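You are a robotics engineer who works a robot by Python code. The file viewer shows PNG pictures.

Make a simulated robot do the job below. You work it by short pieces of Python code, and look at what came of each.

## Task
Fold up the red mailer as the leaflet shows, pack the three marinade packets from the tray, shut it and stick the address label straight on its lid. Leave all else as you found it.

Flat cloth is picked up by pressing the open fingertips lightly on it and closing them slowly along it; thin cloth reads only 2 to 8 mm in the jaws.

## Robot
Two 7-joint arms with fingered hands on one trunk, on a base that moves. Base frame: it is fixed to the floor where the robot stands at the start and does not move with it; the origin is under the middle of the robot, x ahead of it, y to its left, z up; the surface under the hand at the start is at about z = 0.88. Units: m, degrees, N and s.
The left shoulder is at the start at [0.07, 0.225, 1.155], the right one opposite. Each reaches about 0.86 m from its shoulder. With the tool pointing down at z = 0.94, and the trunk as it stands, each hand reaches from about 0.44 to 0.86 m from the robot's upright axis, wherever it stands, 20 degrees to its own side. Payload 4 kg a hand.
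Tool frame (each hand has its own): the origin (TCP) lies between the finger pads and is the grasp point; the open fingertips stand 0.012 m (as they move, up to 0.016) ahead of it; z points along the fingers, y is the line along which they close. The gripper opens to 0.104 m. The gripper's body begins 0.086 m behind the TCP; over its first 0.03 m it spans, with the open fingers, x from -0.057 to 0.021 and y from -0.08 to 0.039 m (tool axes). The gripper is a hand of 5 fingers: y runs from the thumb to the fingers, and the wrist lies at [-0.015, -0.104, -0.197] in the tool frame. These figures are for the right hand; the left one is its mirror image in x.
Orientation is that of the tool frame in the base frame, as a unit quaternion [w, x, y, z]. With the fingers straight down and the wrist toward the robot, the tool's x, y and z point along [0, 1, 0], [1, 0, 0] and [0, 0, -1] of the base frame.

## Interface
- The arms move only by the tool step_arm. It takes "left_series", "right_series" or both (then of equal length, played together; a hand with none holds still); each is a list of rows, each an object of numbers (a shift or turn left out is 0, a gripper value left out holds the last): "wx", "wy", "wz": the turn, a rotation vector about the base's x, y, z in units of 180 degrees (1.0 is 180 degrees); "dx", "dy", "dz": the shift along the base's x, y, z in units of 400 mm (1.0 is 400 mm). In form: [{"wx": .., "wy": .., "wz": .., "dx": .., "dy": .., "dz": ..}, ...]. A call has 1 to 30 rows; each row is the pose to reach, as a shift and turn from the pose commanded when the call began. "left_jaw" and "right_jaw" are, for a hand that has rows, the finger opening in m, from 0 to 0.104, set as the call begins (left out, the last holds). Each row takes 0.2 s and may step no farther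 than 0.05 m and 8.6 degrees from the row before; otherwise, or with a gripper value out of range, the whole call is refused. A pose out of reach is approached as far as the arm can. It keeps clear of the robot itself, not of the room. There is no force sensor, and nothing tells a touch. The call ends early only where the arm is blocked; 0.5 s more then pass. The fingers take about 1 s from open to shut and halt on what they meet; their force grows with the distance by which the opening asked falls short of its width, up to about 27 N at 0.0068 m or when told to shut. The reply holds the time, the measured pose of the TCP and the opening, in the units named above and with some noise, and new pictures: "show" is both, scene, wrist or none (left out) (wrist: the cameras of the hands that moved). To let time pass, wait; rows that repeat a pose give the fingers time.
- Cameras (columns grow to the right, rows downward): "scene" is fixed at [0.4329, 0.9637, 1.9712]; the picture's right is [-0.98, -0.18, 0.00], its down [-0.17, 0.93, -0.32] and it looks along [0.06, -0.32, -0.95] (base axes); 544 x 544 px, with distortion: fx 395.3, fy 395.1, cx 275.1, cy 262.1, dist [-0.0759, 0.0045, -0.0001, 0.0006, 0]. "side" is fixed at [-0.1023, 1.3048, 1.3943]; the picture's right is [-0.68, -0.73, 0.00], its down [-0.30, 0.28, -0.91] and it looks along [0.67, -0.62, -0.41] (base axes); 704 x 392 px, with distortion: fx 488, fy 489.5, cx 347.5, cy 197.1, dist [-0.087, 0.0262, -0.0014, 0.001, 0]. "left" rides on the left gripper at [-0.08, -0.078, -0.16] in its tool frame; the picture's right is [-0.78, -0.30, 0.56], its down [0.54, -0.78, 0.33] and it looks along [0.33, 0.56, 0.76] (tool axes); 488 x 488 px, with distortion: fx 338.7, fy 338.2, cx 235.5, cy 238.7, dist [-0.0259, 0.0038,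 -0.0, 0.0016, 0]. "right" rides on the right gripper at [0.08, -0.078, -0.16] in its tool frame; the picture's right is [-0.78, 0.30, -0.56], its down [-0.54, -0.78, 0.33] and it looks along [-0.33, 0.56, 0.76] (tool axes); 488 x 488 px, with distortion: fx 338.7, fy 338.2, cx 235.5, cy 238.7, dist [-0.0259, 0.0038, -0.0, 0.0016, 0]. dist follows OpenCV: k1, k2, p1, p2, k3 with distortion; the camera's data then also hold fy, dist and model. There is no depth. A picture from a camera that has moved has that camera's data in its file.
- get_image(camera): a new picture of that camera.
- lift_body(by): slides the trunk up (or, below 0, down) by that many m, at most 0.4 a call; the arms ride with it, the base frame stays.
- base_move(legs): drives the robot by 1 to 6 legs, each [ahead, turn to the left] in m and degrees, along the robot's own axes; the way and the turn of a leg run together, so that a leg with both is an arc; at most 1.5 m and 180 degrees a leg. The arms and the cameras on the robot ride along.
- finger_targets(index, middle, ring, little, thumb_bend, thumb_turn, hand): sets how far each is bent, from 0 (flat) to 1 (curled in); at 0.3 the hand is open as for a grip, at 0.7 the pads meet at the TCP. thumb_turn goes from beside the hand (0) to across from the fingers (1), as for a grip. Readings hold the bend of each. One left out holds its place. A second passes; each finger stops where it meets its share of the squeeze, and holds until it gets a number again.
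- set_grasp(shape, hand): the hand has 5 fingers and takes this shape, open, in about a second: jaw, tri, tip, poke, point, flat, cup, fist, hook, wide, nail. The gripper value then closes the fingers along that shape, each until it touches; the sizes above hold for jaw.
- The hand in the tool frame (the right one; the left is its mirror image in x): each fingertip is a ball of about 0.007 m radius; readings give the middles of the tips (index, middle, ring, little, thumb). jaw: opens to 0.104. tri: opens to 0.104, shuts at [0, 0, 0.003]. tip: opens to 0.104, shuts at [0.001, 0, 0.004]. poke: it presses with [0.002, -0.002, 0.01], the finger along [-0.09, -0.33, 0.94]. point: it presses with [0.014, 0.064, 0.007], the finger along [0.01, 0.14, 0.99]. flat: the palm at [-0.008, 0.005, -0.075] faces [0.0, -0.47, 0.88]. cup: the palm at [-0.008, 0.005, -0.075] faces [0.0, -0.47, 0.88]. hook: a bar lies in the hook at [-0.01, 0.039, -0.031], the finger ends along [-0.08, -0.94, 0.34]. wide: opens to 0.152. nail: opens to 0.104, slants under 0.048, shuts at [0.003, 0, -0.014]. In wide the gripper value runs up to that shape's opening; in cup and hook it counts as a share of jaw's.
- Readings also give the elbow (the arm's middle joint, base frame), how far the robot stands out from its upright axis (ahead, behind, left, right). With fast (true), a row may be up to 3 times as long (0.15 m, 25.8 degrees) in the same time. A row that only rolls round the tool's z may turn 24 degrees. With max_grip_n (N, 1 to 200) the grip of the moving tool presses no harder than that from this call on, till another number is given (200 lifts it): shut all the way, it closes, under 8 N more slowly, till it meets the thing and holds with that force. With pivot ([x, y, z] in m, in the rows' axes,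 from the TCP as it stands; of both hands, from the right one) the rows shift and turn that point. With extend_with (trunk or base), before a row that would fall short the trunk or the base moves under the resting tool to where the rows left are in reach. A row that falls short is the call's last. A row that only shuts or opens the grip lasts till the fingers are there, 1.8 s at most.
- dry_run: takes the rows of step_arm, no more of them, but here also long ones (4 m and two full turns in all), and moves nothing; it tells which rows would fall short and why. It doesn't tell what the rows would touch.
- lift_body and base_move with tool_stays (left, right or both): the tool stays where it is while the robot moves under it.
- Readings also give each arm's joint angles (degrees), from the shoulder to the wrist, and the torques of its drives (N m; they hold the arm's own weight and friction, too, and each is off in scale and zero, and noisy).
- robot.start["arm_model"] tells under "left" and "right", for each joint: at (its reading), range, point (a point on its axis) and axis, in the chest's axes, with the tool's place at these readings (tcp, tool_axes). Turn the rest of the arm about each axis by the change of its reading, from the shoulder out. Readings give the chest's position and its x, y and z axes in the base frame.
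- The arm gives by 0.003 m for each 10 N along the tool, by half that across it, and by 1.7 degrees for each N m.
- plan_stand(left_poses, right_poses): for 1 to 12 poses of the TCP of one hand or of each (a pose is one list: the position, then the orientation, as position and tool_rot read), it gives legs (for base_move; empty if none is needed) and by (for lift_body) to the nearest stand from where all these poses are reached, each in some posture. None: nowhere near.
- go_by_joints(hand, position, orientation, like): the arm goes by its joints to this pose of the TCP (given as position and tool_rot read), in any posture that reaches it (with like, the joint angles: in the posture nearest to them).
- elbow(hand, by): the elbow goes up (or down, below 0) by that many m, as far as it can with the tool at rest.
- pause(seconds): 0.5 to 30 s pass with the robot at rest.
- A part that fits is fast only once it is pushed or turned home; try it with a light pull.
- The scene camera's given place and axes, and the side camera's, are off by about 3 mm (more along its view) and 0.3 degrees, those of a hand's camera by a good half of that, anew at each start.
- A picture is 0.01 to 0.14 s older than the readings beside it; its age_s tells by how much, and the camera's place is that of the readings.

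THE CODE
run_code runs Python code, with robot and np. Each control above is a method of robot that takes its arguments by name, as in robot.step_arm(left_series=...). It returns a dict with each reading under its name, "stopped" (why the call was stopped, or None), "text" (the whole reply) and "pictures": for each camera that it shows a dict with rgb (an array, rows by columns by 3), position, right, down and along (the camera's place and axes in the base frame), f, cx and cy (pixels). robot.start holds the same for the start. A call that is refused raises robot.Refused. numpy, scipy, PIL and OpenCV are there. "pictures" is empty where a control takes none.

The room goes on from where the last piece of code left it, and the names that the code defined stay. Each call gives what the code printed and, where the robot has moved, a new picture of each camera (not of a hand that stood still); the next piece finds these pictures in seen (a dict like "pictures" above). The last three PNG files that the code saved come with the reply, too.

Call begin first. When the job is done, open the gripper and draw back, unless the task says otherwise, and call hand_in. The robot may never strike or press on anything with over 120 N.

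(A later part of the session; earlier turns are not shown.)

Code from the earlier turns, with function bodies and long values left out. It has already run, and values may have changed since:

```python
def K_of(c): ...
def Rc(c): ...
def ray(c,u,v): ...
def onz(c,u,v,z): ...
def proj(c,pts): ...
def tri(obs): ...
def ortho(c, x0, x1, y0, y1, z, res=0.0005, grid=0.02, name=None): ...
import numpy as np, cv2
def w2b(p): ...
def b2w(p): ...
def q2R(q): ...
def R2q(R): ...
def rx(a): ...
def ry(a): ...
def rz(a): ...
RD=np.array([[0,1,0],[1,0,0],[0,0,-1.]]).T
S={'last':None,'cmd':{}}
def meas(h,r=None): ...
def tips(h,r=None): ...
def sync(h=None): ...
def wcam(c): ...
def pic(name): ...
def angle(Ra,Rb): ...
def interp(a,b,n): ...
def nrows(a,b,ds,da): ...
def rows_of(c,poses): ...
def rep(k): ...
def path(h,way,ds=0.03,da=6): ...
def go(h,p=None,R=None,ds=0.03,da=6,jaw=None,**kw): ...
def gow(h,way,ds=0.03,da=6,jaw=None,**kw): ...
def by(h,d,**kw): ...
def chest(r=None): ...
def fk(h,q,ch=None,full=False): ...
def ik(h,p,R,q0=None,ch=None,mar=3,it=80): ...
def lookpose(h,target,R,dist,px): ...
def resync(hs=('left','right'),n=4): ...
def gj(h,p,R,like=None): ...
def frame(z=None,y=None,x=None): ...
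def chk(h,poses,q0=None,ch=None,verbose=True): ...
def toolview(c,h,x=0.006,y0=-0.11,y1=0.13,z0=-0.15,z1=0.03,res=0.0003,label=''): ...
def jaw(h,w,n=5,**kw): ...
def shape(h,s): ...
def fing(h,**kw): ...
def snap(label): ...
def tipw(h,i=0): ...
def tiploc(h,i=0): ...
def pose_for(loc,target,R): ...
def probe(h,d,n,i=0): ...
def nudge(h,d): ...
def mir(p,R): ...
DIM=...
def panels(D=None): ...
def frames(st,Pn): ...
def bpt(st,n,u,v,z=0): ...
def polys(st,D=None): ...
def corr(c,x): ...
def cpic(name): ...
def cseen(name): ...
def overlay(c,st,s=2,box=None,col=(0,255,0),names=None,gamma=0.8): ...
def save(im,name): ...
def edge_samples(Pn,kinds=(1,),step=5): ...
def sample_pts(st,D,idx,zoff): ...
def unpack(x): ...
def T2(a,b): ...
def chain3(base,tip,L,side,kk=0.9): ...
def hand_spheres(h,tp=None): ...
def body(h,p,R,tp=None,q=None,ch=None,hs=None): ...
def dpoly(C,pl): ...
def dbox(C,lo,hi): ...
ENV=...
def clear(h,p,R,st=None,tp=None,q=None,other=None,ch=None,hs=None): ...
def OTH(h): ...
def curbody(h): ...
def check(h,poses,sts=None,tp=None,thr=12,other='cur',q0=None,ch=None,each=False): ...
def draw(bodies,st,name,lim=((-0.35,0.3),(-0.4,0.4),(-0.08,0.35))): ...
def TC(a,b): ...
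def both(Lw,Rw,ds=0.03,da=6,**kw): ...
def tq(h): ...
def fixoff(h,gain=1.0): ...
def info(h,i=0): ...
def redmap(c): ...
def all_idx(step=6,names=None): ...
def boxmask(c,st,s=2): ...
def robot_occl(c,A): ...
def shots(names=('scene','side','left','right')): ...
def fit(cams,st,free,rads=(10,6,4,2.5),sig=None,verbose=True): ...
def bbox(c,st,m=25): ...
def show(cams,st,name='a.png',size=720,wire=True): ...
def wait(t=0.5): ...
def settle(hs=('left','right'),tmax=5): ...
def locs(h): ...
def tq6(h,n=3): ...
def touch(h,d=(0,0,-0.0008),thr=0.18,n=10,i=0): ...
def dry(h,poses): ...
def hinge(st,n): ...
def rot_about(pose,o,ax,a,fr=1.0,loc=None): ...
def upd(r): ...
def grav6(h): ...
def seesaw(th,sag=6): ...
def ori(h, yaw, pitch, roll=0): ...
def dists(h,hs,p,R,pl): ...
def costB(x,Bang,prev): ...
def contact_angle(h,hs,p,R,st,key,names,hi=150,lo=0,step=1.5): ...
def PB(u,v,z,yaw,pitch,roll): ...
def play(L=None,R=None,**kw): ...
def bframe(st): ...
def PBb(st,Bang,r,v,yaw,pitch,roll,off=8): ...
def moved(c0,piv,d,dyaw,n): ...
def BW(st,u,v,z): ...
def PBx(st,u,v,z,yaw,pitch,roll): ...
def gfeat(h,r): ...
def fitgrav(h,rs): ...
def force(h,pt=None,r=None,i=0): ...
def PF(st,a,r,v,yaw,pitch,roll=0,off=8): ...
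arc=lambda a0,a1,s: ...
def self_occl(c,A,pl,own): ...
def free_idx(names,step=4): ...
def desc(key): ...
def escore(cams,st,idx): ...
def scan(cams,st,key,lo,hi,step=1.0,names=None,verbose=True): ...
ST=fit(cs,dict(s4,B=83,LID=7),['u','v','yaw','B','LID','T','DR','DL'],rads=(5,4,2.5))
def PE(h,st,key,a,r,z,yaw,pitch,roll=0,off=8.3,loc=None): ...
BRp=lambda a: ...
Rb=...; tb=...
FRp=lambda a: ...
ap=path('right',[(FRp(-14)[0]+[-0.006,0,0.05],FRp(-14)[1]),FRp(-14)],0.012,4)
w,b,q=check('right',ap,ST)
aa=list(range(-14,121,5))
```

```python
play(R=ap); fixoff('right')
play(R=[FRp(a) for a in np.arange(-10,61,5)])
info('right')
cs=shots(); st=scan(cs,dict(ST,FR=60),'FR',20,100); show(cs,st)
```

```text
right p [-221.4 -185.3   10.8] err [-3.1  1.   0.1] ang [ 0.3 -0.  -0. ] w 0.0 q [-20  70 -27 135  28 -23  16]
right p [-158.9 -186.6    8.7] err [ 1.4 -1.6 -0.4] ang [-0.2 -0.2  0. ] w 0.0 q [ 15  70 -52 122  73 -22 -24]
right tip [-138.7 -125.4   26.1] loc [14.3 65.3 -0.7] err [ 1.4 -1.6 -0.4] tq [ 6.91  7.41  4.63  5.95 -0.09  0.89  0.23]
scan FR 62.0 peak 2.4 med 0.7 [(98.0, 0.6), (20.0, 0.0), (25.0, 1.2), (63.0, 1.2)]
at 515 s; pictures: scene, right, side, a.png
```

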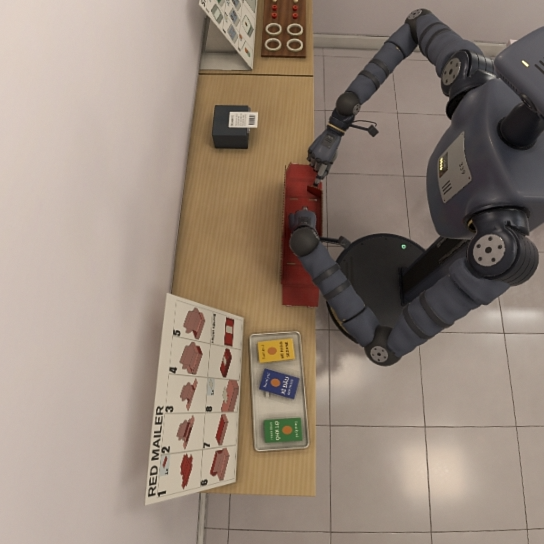

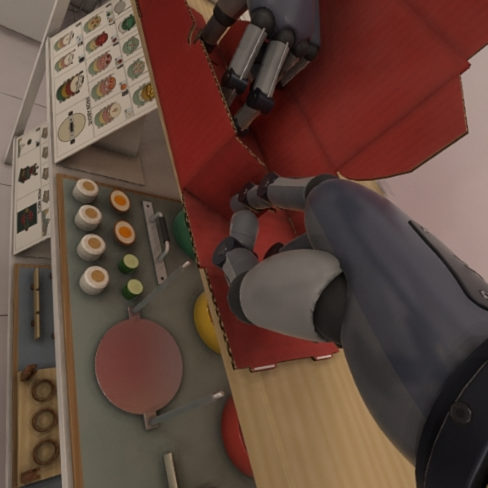

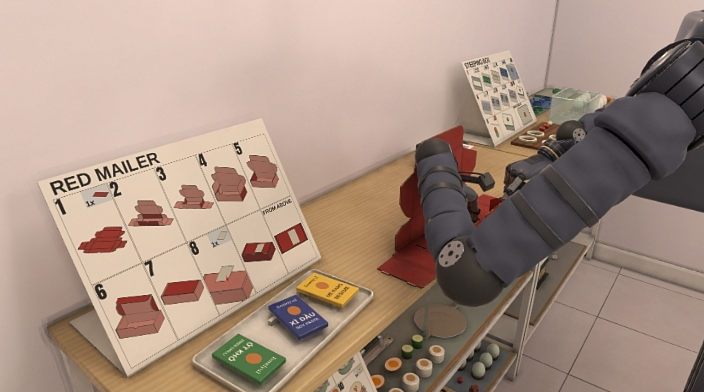

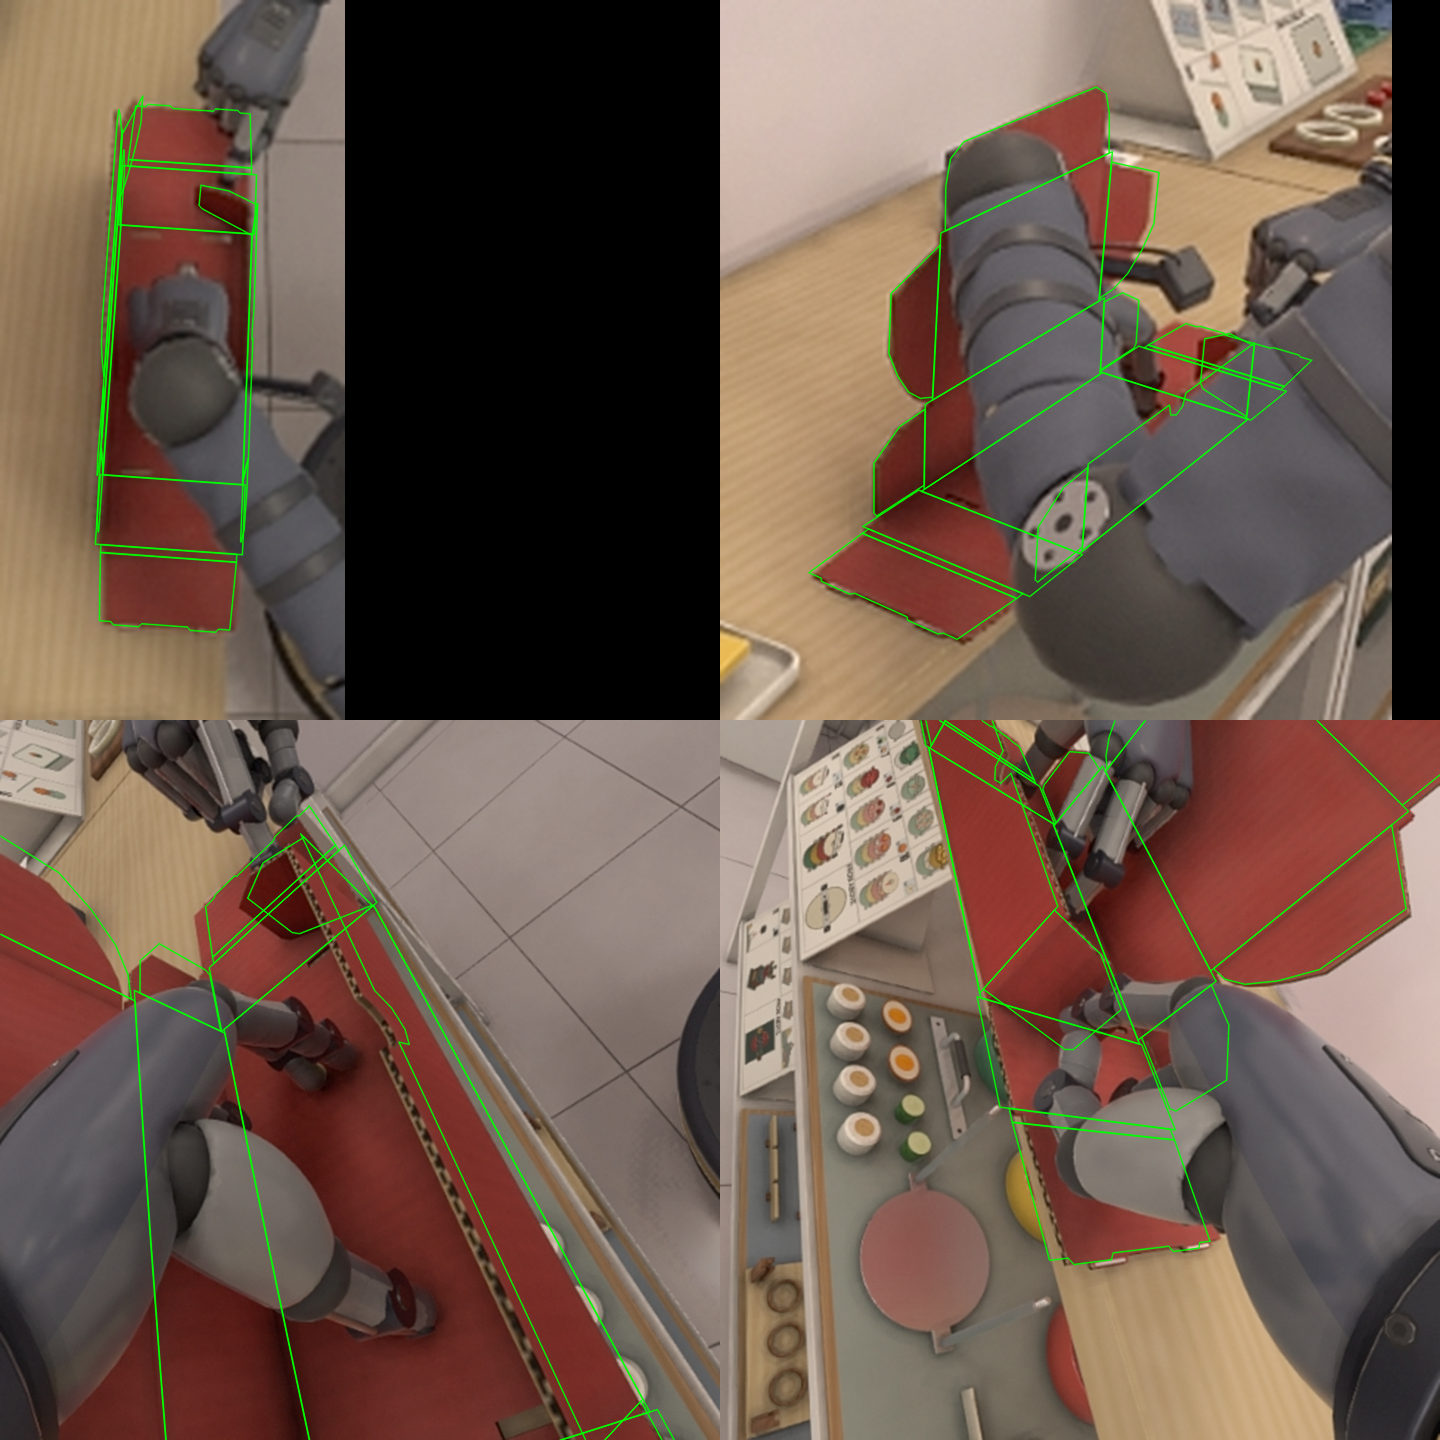

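```python
ST=fit(cs,dict(ST,FR=62),['u','v','yaw','B','LID'],rads=(4,2.5))
play(R=[FRp(a) for a in np.arange(65,116,5)])
info('right'); wait(10)
cs1=shots(); st1=scan(cs1,dict(ST,FR=114),'FR',80,140)
play(R=[FRp(a) for a in np.arange(110,54,-5)])
wait(1)
cs=shots(); st=scan(cs,dict(ST,FR=90),'FR',60,120); show(cs,st)
```

```text
fit [(132, 0.88), (100, 0.7), (109, 0.97), (128, 1.68)] u=-103.9(0.2) v=8.8(0.3) yaw=-1.0(0.1) B=87.2(0.8) LID=4.4(1.3)
right p [-130.1 -158.5    7.9] err [ 2.1 -1.5  0.5] ang [ 0.2 -0.4 -0.1] w 0.0 q [ 24  62 -54 114  89 -33 -44]
right tip [-122.4  -97.1   24.1] loc [14.4 62.3  0.2] err [ 2.1 -1.5  0.5] tq [8.1  6.34 5.02 5.63 0.21 0.32 0.2 ]
scan FR 110.0 peak 3.0 med 0.9 [(110.0, 0.8), (80.0, 0.0), (109.0, 1.8), (99.0, 1.2)]
right p [-154.4 -191.7   10.1] err [ 0.1 -2.6  1.4] ang [ 0.  -0.3  0.1] w 0.0 q [ 17  71 -53 121  80 -22 -31]
scan FR 84.0 peak 3.7 med 1.1 [(85.0, 0.6), (60.0, 0.0), (84.0, 2.1), (77.0, 1.2)]
at 532 s; pictures: scene, right, side, a.png
```

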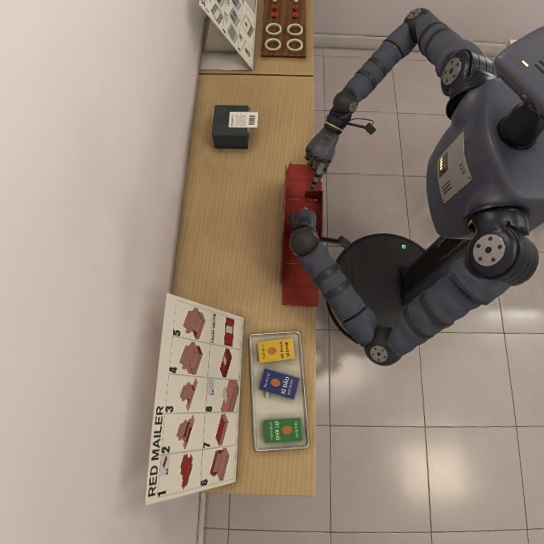

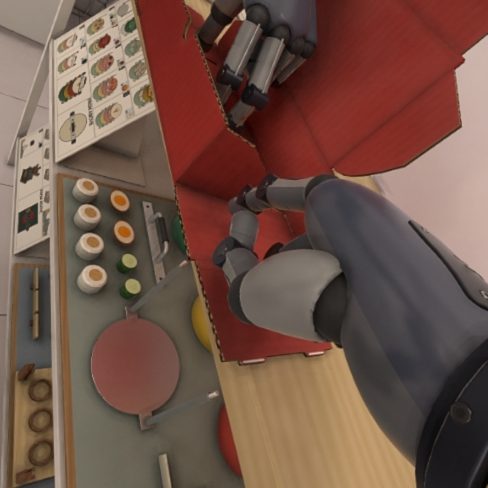

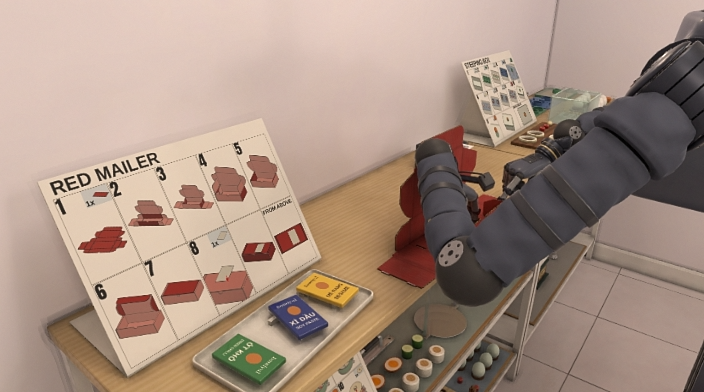

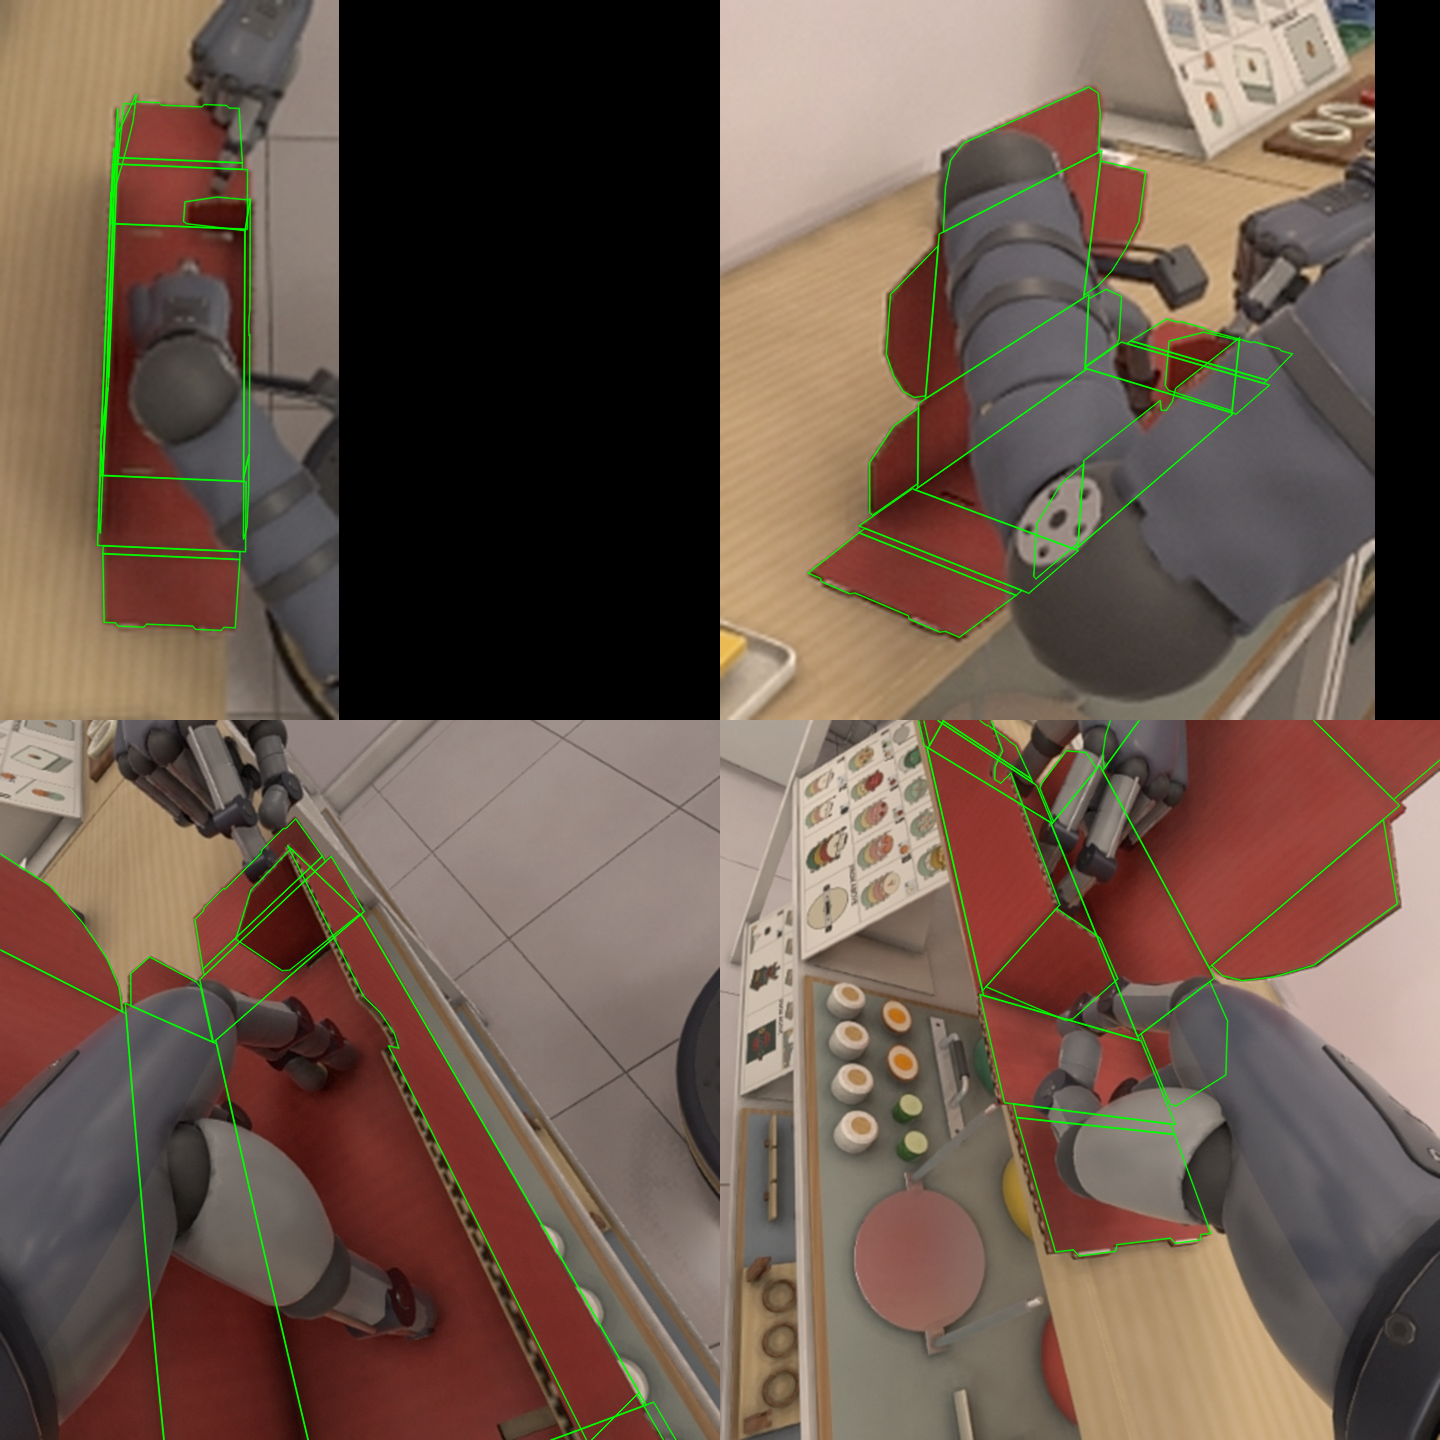

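```python
ST=fit(cs,dict(ST,FR=84),['u','v','yaw','B','LID','DR'],rads=(4,2.5))
ST=scan(cs,ST,'F',80,100,names=['F'])
BRp=lambda a:PE('right',ST,'BR',a,38,24,95-a*0.2,15)
def TB(h,st,u,v,z,yaw,pitch,roll=0,i=0,loc=None):
    R_=rz(st['yaw'])@ori(h,yaw,pitch,roll)
    return (pose_for(tiploc(h,i) if loc is None else np.array(loc,float),BW(st,u,v,z),R_),R_)
print(pose_for(tiploc('right',0),BW(ST,0,0,0),RD))
ap=path('right',[TB('right',ST,-20,-175,45,70,15),TB('right',ST,30,-185,50,88,15),TB('right',ST,76,-180,40,95,15),BRp(-18)],0.015,4)
w,b,q=check('right',ap,ST)
aa=list(range(-18,121,5))
check('right',[BRp(a) for a in aa],[dict(ST,BR=max(0,a)) for a in aa],q0=q,thr=25)
dry('right',ap)
```

```text
fit [(138, 1.05), (98, 0.76), (111, 1.07), (133, 1.33)] u=-103.9(0.2) v=9.2(0.4) yaw=-1.1(0.1) B=87.7(1.0) LID=3.8(1.5) DR=15.6(1.2)
scan F 92.0 peak 7.4 med 1.1 [(91.0, 2.3), (80.0, 0.0), (93.0, 4.5), (91.0, 4.7)]
[-0.1663 -0.0053 -0.0001]
right ik 0.0 q [ 47  39 -53  66 110 -77 -89] {'BR': (10.8, 'iT', 11)}
right ik 0.0002 q [ 30  56 -54 107  92 -39 -47] {'table': (18.5, 'iT', 0), 'label': (23.8, 'wr', 0), 'base': (17.7, 'iT', 23), 'FR': (13.6, 'i3', 23), 'BR': (-0.6, 'i3', 25), 'SR': (16.2, 'iT', 5), 'DR': (6.5, 'm1', 27)}
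dry: every row is in reach
right fingertips at the last pose, as now bent (base frame): [[0.524, 0.342, 0.906], [0.569, 0.27, 0.943], [0.585, 0.27, 0.947], [0.597, 0.272, 0.952], [0.531, 0.306, 0.924]]
at 532 s; pictures: scene, side
```

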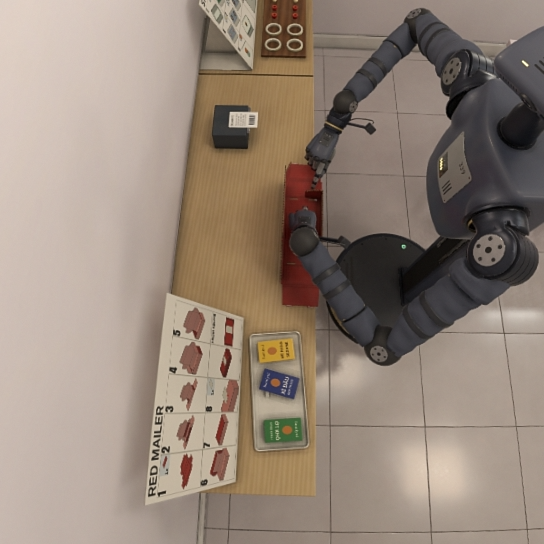

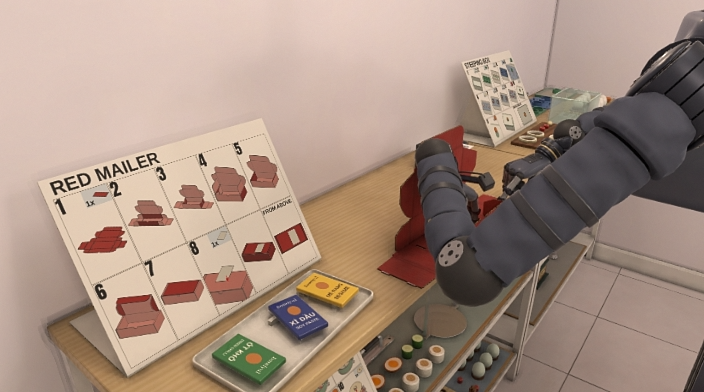

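```python
ENV['label']=([0.040,-0.375,0.055],[0.135,-0.307,0.080]); ENV['disp']=([0.073,-0.40,0],[0.19,-0.275,0.078]); ENV['table']=([-0.146,-1.5,-0.04],[0.28,0.725,0])
BRp=lambda a:PE('right',ST,'BR',a,38,24,90-a*0.16,12)
ap=path('right',[TB('right',ST,-20,-175,45,70,14),TB('right',ST,30,-185,50,85,12),TB('right',ST,76,-180,42,90,12),BRp(-18)],0.015,4)
w,b,q=check('right',ap,ST,thr=40)
aa=list(range(-18,116,5))
w2,b2,_=check('right',[BRp(a) for a in aa],[dict(ST,BR=max(0,a)) for a in aa],q0=q,thr=40)
if w<0.002 and b['label'][0]>15 and b2['label'][0]>15:
    play(R=ap); fixoff('right')
    play(R=[BRp(a) for a in np.arange(-13,66,5)])
    cs=shots(); st=scan(cs,dict(ST,BR=60),'BR',20,100); st=fit(cs,st,['u','v','yaw','B','LID'],rads=(6,4,2.5)); show(cs,st)
```

```text
right ik 0.0 q [ 45  42 -53  74 107 -71 -80] {'table': (18.5, 'iT', 15), 'label': (34.8, 'wr', 15), 'base': (35.7, 'iT', 15), 'F': (38.6, 'i3', 0), 'B': (29.4, 'i3', 15), 'FR': (25.8, 'i3', 0), 'BR': (10.7, 'i3', 14), 'SR': (19.9, 'iT', 0), 'PR': (28.2, 'iT', 1), 'IR': (30.4, 't3', 0), 'DR': (30.4, 'i2', 15)}
right ik 0.0002 q [ 32  56 -55 108  89 -42 -43] {'table': (18.5, 'iT', 0), 'label': (34.8, 'wr', 0), 'base': (17.7, 'iT', 23), 'B': (28.8, 'i3', 26), 'LID': (30.3, 'i2', 26), 'FR': (13.8, 'i3', 23), 'BR': (-1.4, 'i3', 26), 'SR': (16.2, 'iT', 5), 'PR': (25.3, 'iT', 7), 'IR': (29.2, 't3', 5), 'DR': (4.9, 'm1', 26)}
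right p [ -12.6 -199.6   11.9] err [ 0.8 -2.5 -0.5] ang [-0.  -0.   0.1] w 0.0 q [ 45  43 -53  74 107 -71 -80]
right p [ -76.2 -189.8   15.1] err [0.1 0.2 0.7] ang [ 0.3 -0.2 -0.3] w 0.0 q [ 34  56 -53  99 103 -51 -62]
scan BR 67.0 peak 2.7 med 0.2 [(99.0, 0.4), (20.0, 0.0), (64.0, 0.9), (66.0, 1.8)]
fit [(147, 0.78), (91, 0.74), (99, 1.02), (97, 2.02)] u=-105.0(0.2) v=8.9(0.4) yaw=-1.5(0.1) B=92.7(0.9) LID=3.7(1.4)
at 540 s; pictures: scene, right, side, a.png
```

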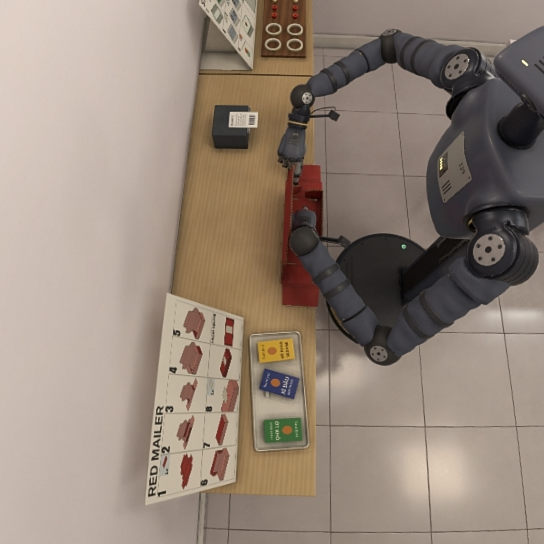

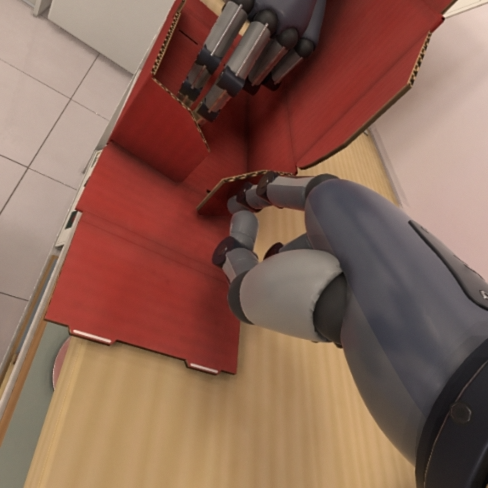

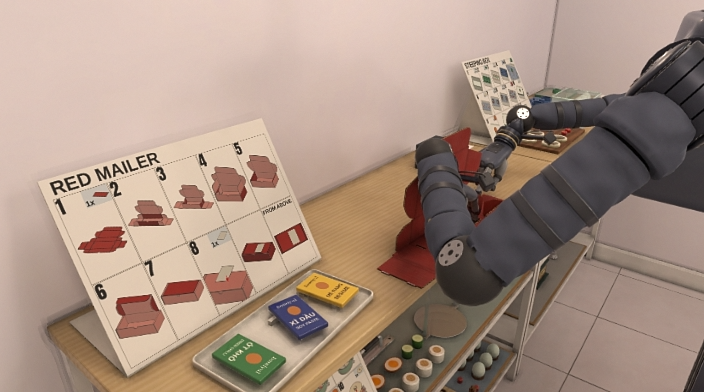

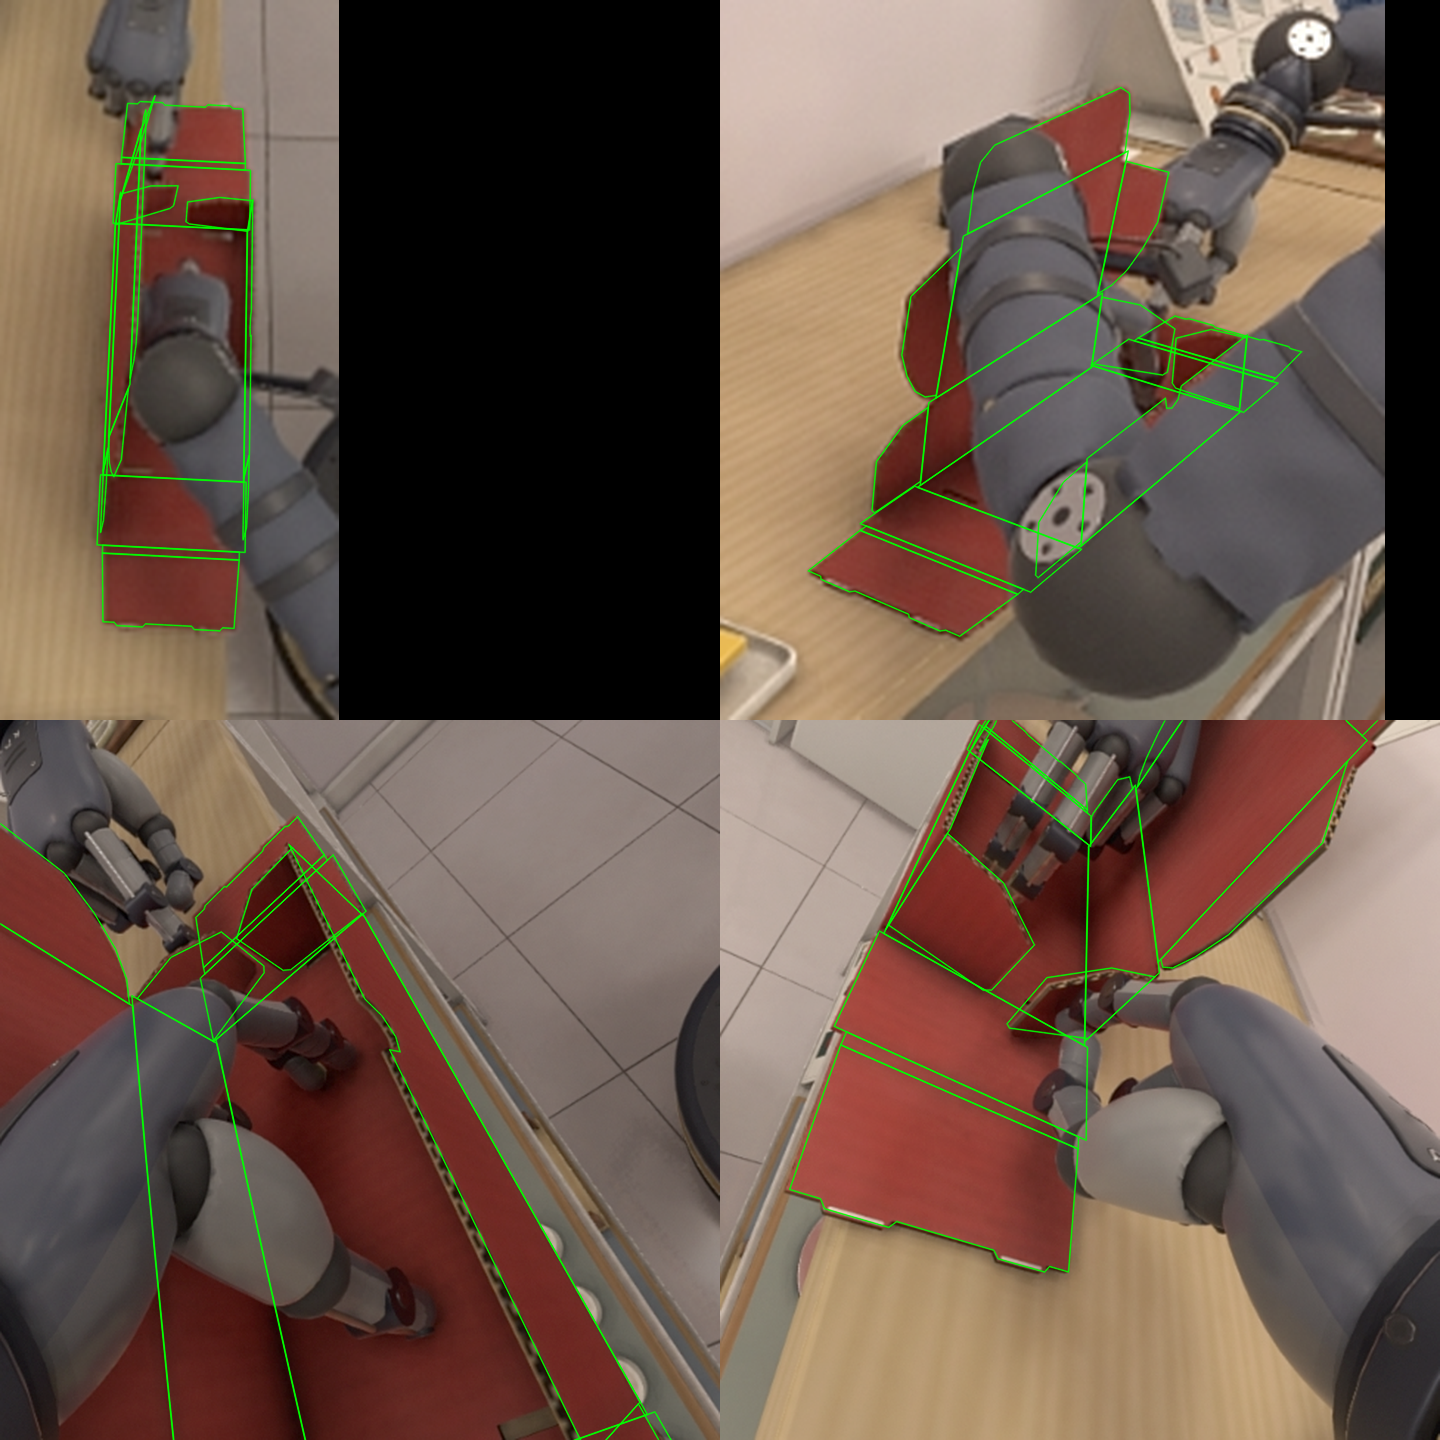

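```python
ST=dict(st)
aa=list(np.arange(68,114,5))
check('right',[BRp(a) for a in aa],[dict(ST,BR=max(0,a)) for a in aa],thr=15)
play(R=[BRp(a) for a in aa]); info('right'); wait(10)
cs1=shots(); st1=scan(cs1,dict(ST,BR=112),'BR',80,140)
play(R=[BRp(a) for a in np.arange(108,54,-5)])
go('right',*TB('right',ST,10,-165,45,78,14),ds=0.012)
cs=shots(); st=scan(cs,dict(ST,BR=85),'BR',60,120);  st=fit(cs,st,['u','v','yaw','B','LID','DR'],rads=(6,4,2.5)); st=scan(cs,st,'BR',60,120); st=scan(cs,st,'FR',60,120); show(cs,st)
```

```text
right ik 0.0002 q [ 31  58 -56 109  88 -40 -42] {'base': (14.3, 'iT', 6), 'FR': (11.5, 'i3', 6), 'BR': (-1.2, 'i3', 9), 'SR': (14.3, 'iT', 6), 'DR': (0.1, 'm1', 9)}
right p [ -98.9 -158.    13. ] err [-0.7  0.3  1.6] ang [-0.1 -0.2  0.1] w 0.0 q [ 32  57 -56 109  88 -41 -42]
right tip [-92.2 -96.6  26.2] loc [14.1 61.6 -0.4] err [-0.7  0.3  1.6] tq [10.38  4.85  5.12  5.83  0.11  0.5   0.3 ]
scan BR 110.0 peak 1.2 med 0.1 [(113.0, 0.5), (80.0, 0.0), (82.0, 0.1), (110.0, 0.8)]
right p [ -79.  -190.5   13.3] err [-0.4  1.   1.5] ang [ 0.2 -0.1 -0.3] w 0.0963 q [ 33  56 -52  99 102 -51 -62]
right p [ -99.1 -218.6   31.9] err [0.1 1.  1.7] ang [-0.2  0.1 -0.1] w 0.0963 q [ 28  63 -48 104 108 -48 -64]
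scan BR 85.0 peak 3.0 med 0.2 [(99.0, 0.5), (60.0, 0.0), (92.0, 1.1), (85.0, 2.9)]
fit [(153, 0.9), (97, 0.79), (113, 0.72), (104, 1.04)] u=-104.2(0.2) v=9.6(0.4) yaw=-1.4(0.1) B=92.9(1.0) LID=3.1(1.5) DR=14.2(1.2)
scan BR 85.0 peak 2.4 med 0.2 [(98.0, 0.5), (60.0, 0.0), (89.0, 1.2), (85.0, 2.2)]
scan FR 84.0 peak 3.4 med 1.5 [(83.0, 1.1), (60.0, 0.0), (85.0, 2.4), (76.0, 1.5)]
at 556 s; pictures: scene, right, side, a.png
```

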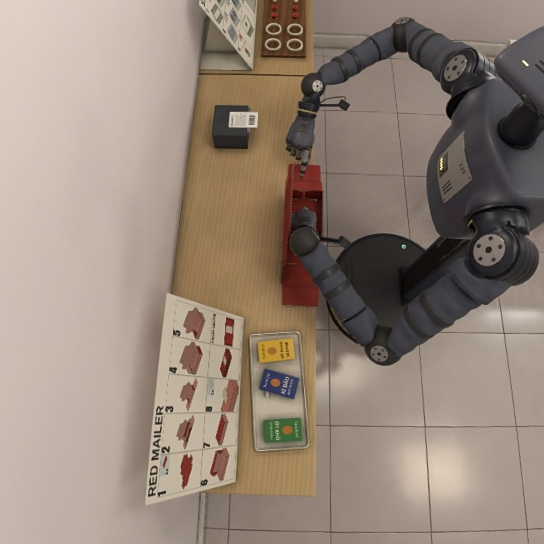

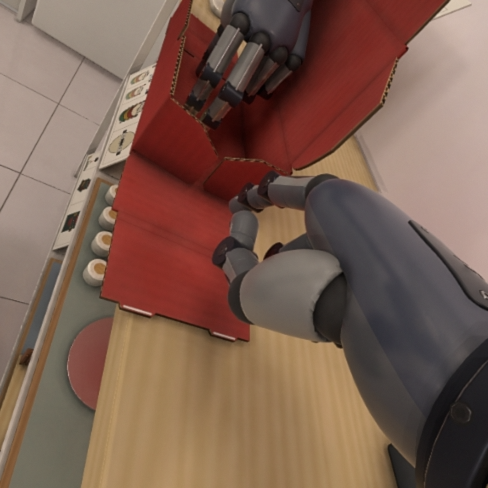

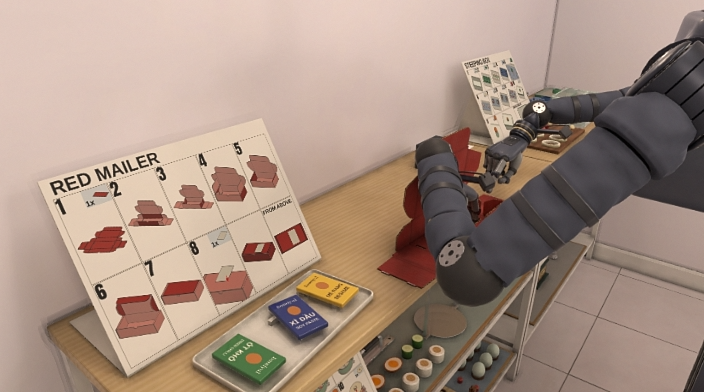

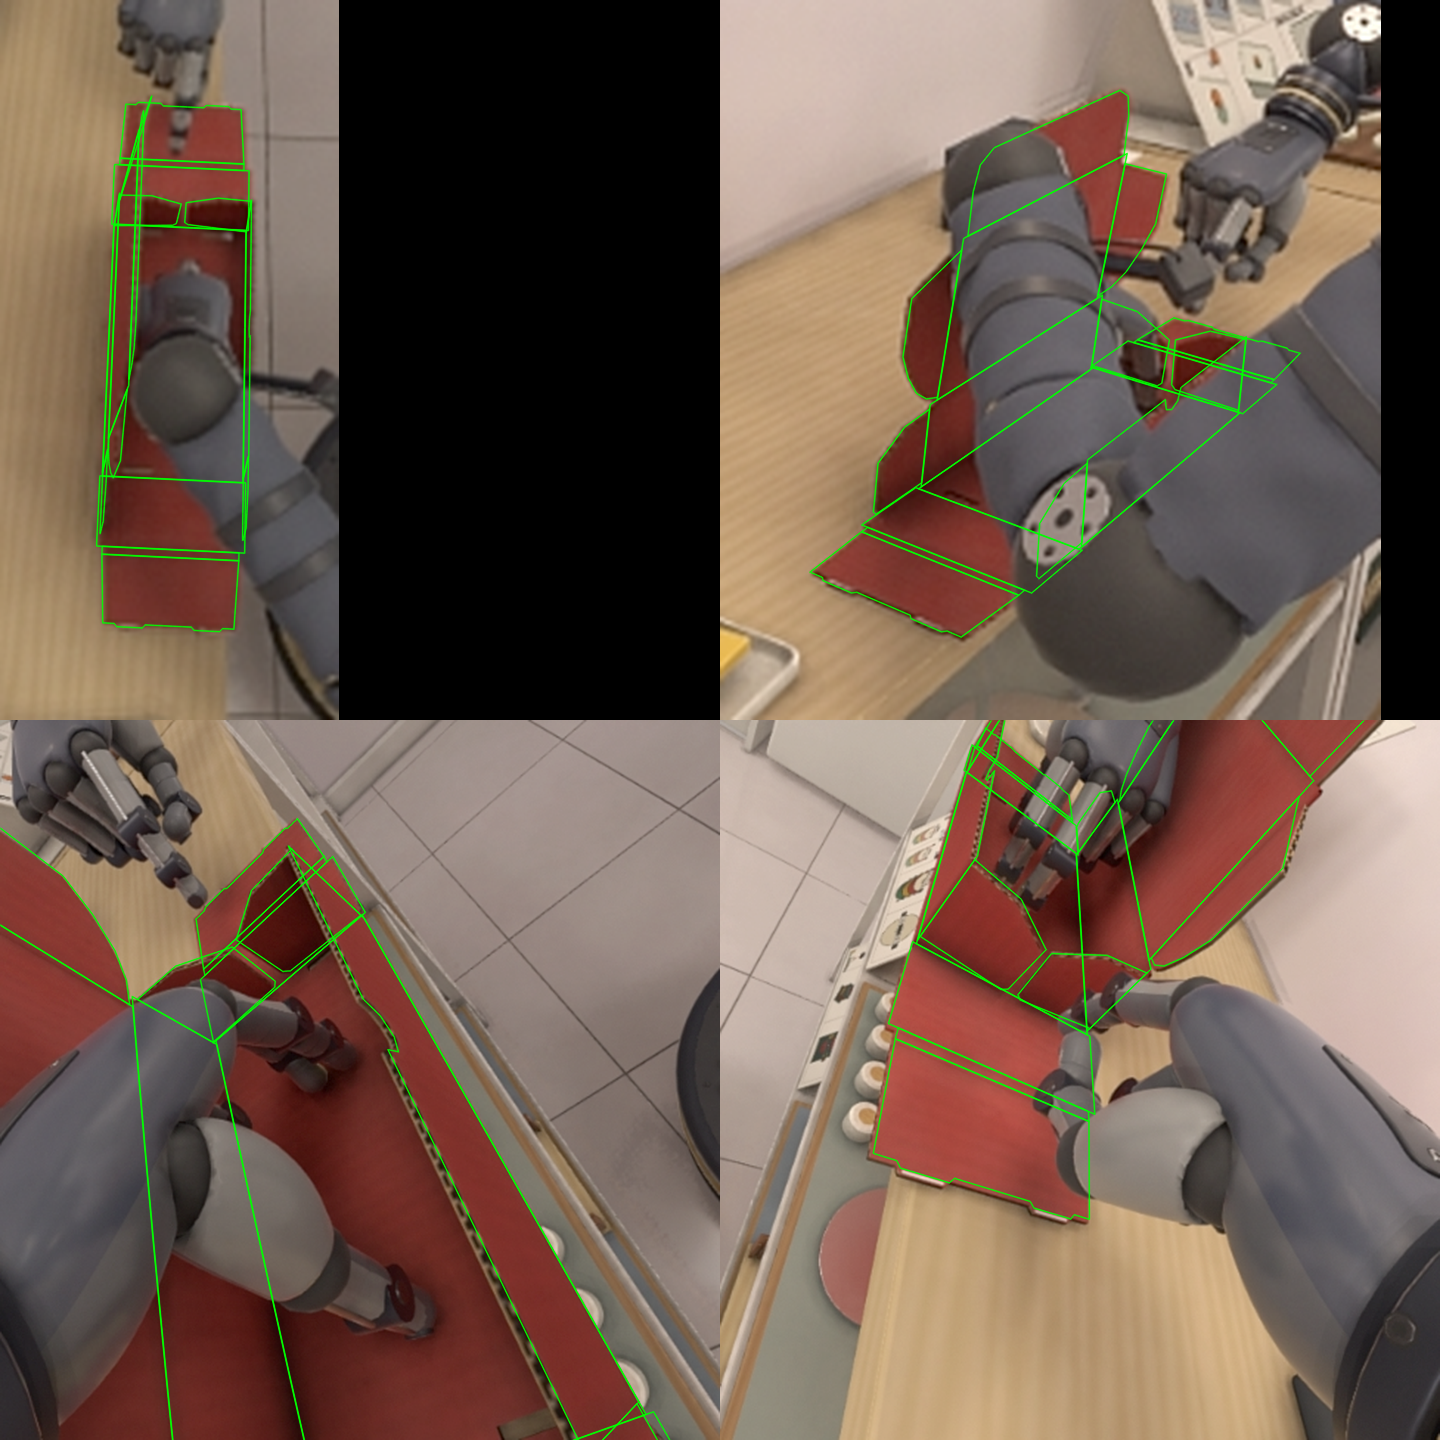

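```python
ST=dict(st,T=-2)
print(S['cmd']['left'][0], np.round(locs('left')) if False else '')
pl,Rl=S['cmd']['left']
wayL=[(pl+[0,0,0.012],Rl),(pl+[-0.010,0.0,0.03],Rl),(pl+[-0.015,0.0,0.095],Rl),(np.array([-0.19,0.13,0.11]),ori('left',-70,8)),(np.array([-0.215,0.21,0.10]),ori('left',-52,15))]
pL=path('left',wayL,0.015,4)
check('left',pL,ST,each=False); dry('left',pL)
print({k:v for k,v in clear('left',pl,Rl,ST).items() if v[0]<15})
```

```text
[-0.1169  0.0245  0.006 ] 
left ik 0.0027 q [ -1  98 -39 141  39  -7  25] {'table': (6.3, 'mT', 0), 'base': (3.2, 'mT', 0), 'F': (11.0, 'iT', 4), 'LID': (0.3, 'wr', 0), 'T': (-4.2, 'wr', 0), 'DL': (4.8, 'wr', 0)}
dry: every row is in reach
left fingertips at the last pose, as now bent (base frame): [[0.321, 0.619, 0.991], [0.333, 0.632, 0.991], [0.292, 0.694, 1.033], [0.299, 0.704, 1.039], [0.254, 0.696, 0.965]]
{'table': (-5.7, 'mT'), 'base': (-7.5, 'iT'), 'LID': (-0.7, 'wr'), 'T': (-5.3, 'wr'), 'DL': (1.8, 'wr')}
at 556 s; pictures: scene, side
```

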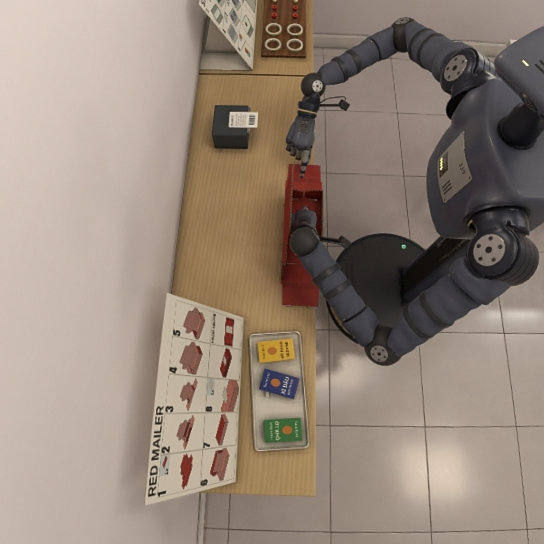

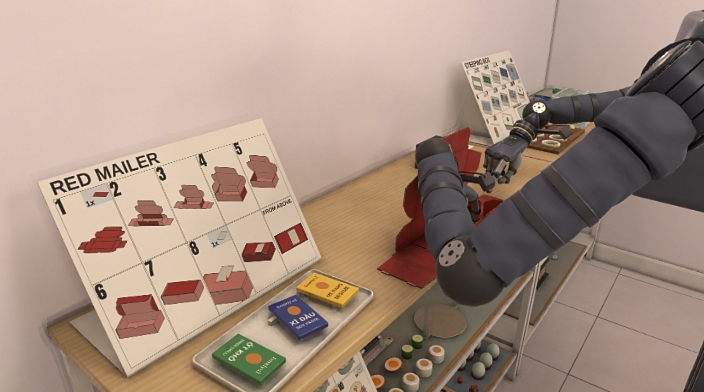

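```python
kk=DIM['a']+DIM['hb']
def PD(st,off=8.3,yaw=62,pitch=28):
    t=bpt(st,'DR',kk+68,-138,off); R_=rz(st['yaw'])@ori('right',yaw,pitch)
    return (pose_for(tiploc('right',0),t,R_),R_)
s_end=dict(ST,B=83,LID=1,DR=10)
p0=PD(ST,22)
ap=path('right',[(S['cmd']['right'][0]+[-0.01,-0.02,0.04],None),(p0[0]+[-0.005,-0.04,0],p0[1]),p0],0.015,4)
w,b,q=check('right',ap,ST,thr=20)
pp=interp(p0,PD(s_end),10)
check('right',pp[-1:],s_end,q0=q,thr=20)
print(np.round((PD(s_end)[0]-p0[0])*1000))
if w<0.002 and min(v[0] for v in b.values())>5:
    play(R=ap); play(R=pp); wait(2)
    cs1=shots(); st1=fit(cs1,s_end,['u','v','yaw','B','LID','DR'],rads=(8,6,4,2.5))
    go('right',*p0,ds=0.008); go('right',p0[0]+[-0.02,-0.05,0],ds=0.015)
    cs=shots(); st=fit(cs,dict(st1,B=86),['u','v','yaw','B','LID','DR'],rads=(8,6,4,2.5)); show(cs,st)
```

```text
right ik 0.0 q [ 23  72 -48 120 112 -21 -55] {'DR': (10.1, 'i3', 11)}
right ik 0.0 q [ 28  67 -47 113 112 -27 -54] {'DR': (0.5, 'iT', 0)}
[40. -5.  4.]
right p [-104.9 -177.6   96.3] err [0.4 0.9 0.2] ang [ 0.1 -0.2  0.3] w 0.0963 q [ 23  72 -48 120 112 -21 -55]
right p [ -65.2 -182.7  101.4] err [0.1 1.3 1. ] ang [-0.  -0.1 -0.1] w 0.0 q [ 29  68 -49 113 113 -26 -54]
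fit [(94, 1.3), (98, 1.05), (107, 0.4), (114, 0.55)] u=-104.0(0.1) v=8.1(0.3) yaw=-1.3(0.1) B=82.0(0.8) LID=3.0(1.2) DR=12.4(2.8)
right p [-104.9 -176.8   98.7] err [0.4 1.6 2.6] ang [-0.  -0.1 -0.1] w 0.0963 q [ 24  72 -49 120 112 -20 -54]
right p [-125.6 -227.2   95.9] err [-0.3  1.2 -0.2] ang [-0.  -0.2 -0.4] w 0.0963 q [  6  80 -35 119 137 -23 -80]
fit [(99, 1.09), (100, 0.8), (111, 1.09), (230, 0.98)] u=-104.5(0.2) v=9.0(0.3) yaw=-1.5(0.1) B=87.4(0.8) LID=1.6(1.2) DR=11.6(1.8)
at 566 s; pictures: scene, right, side, a.png
```

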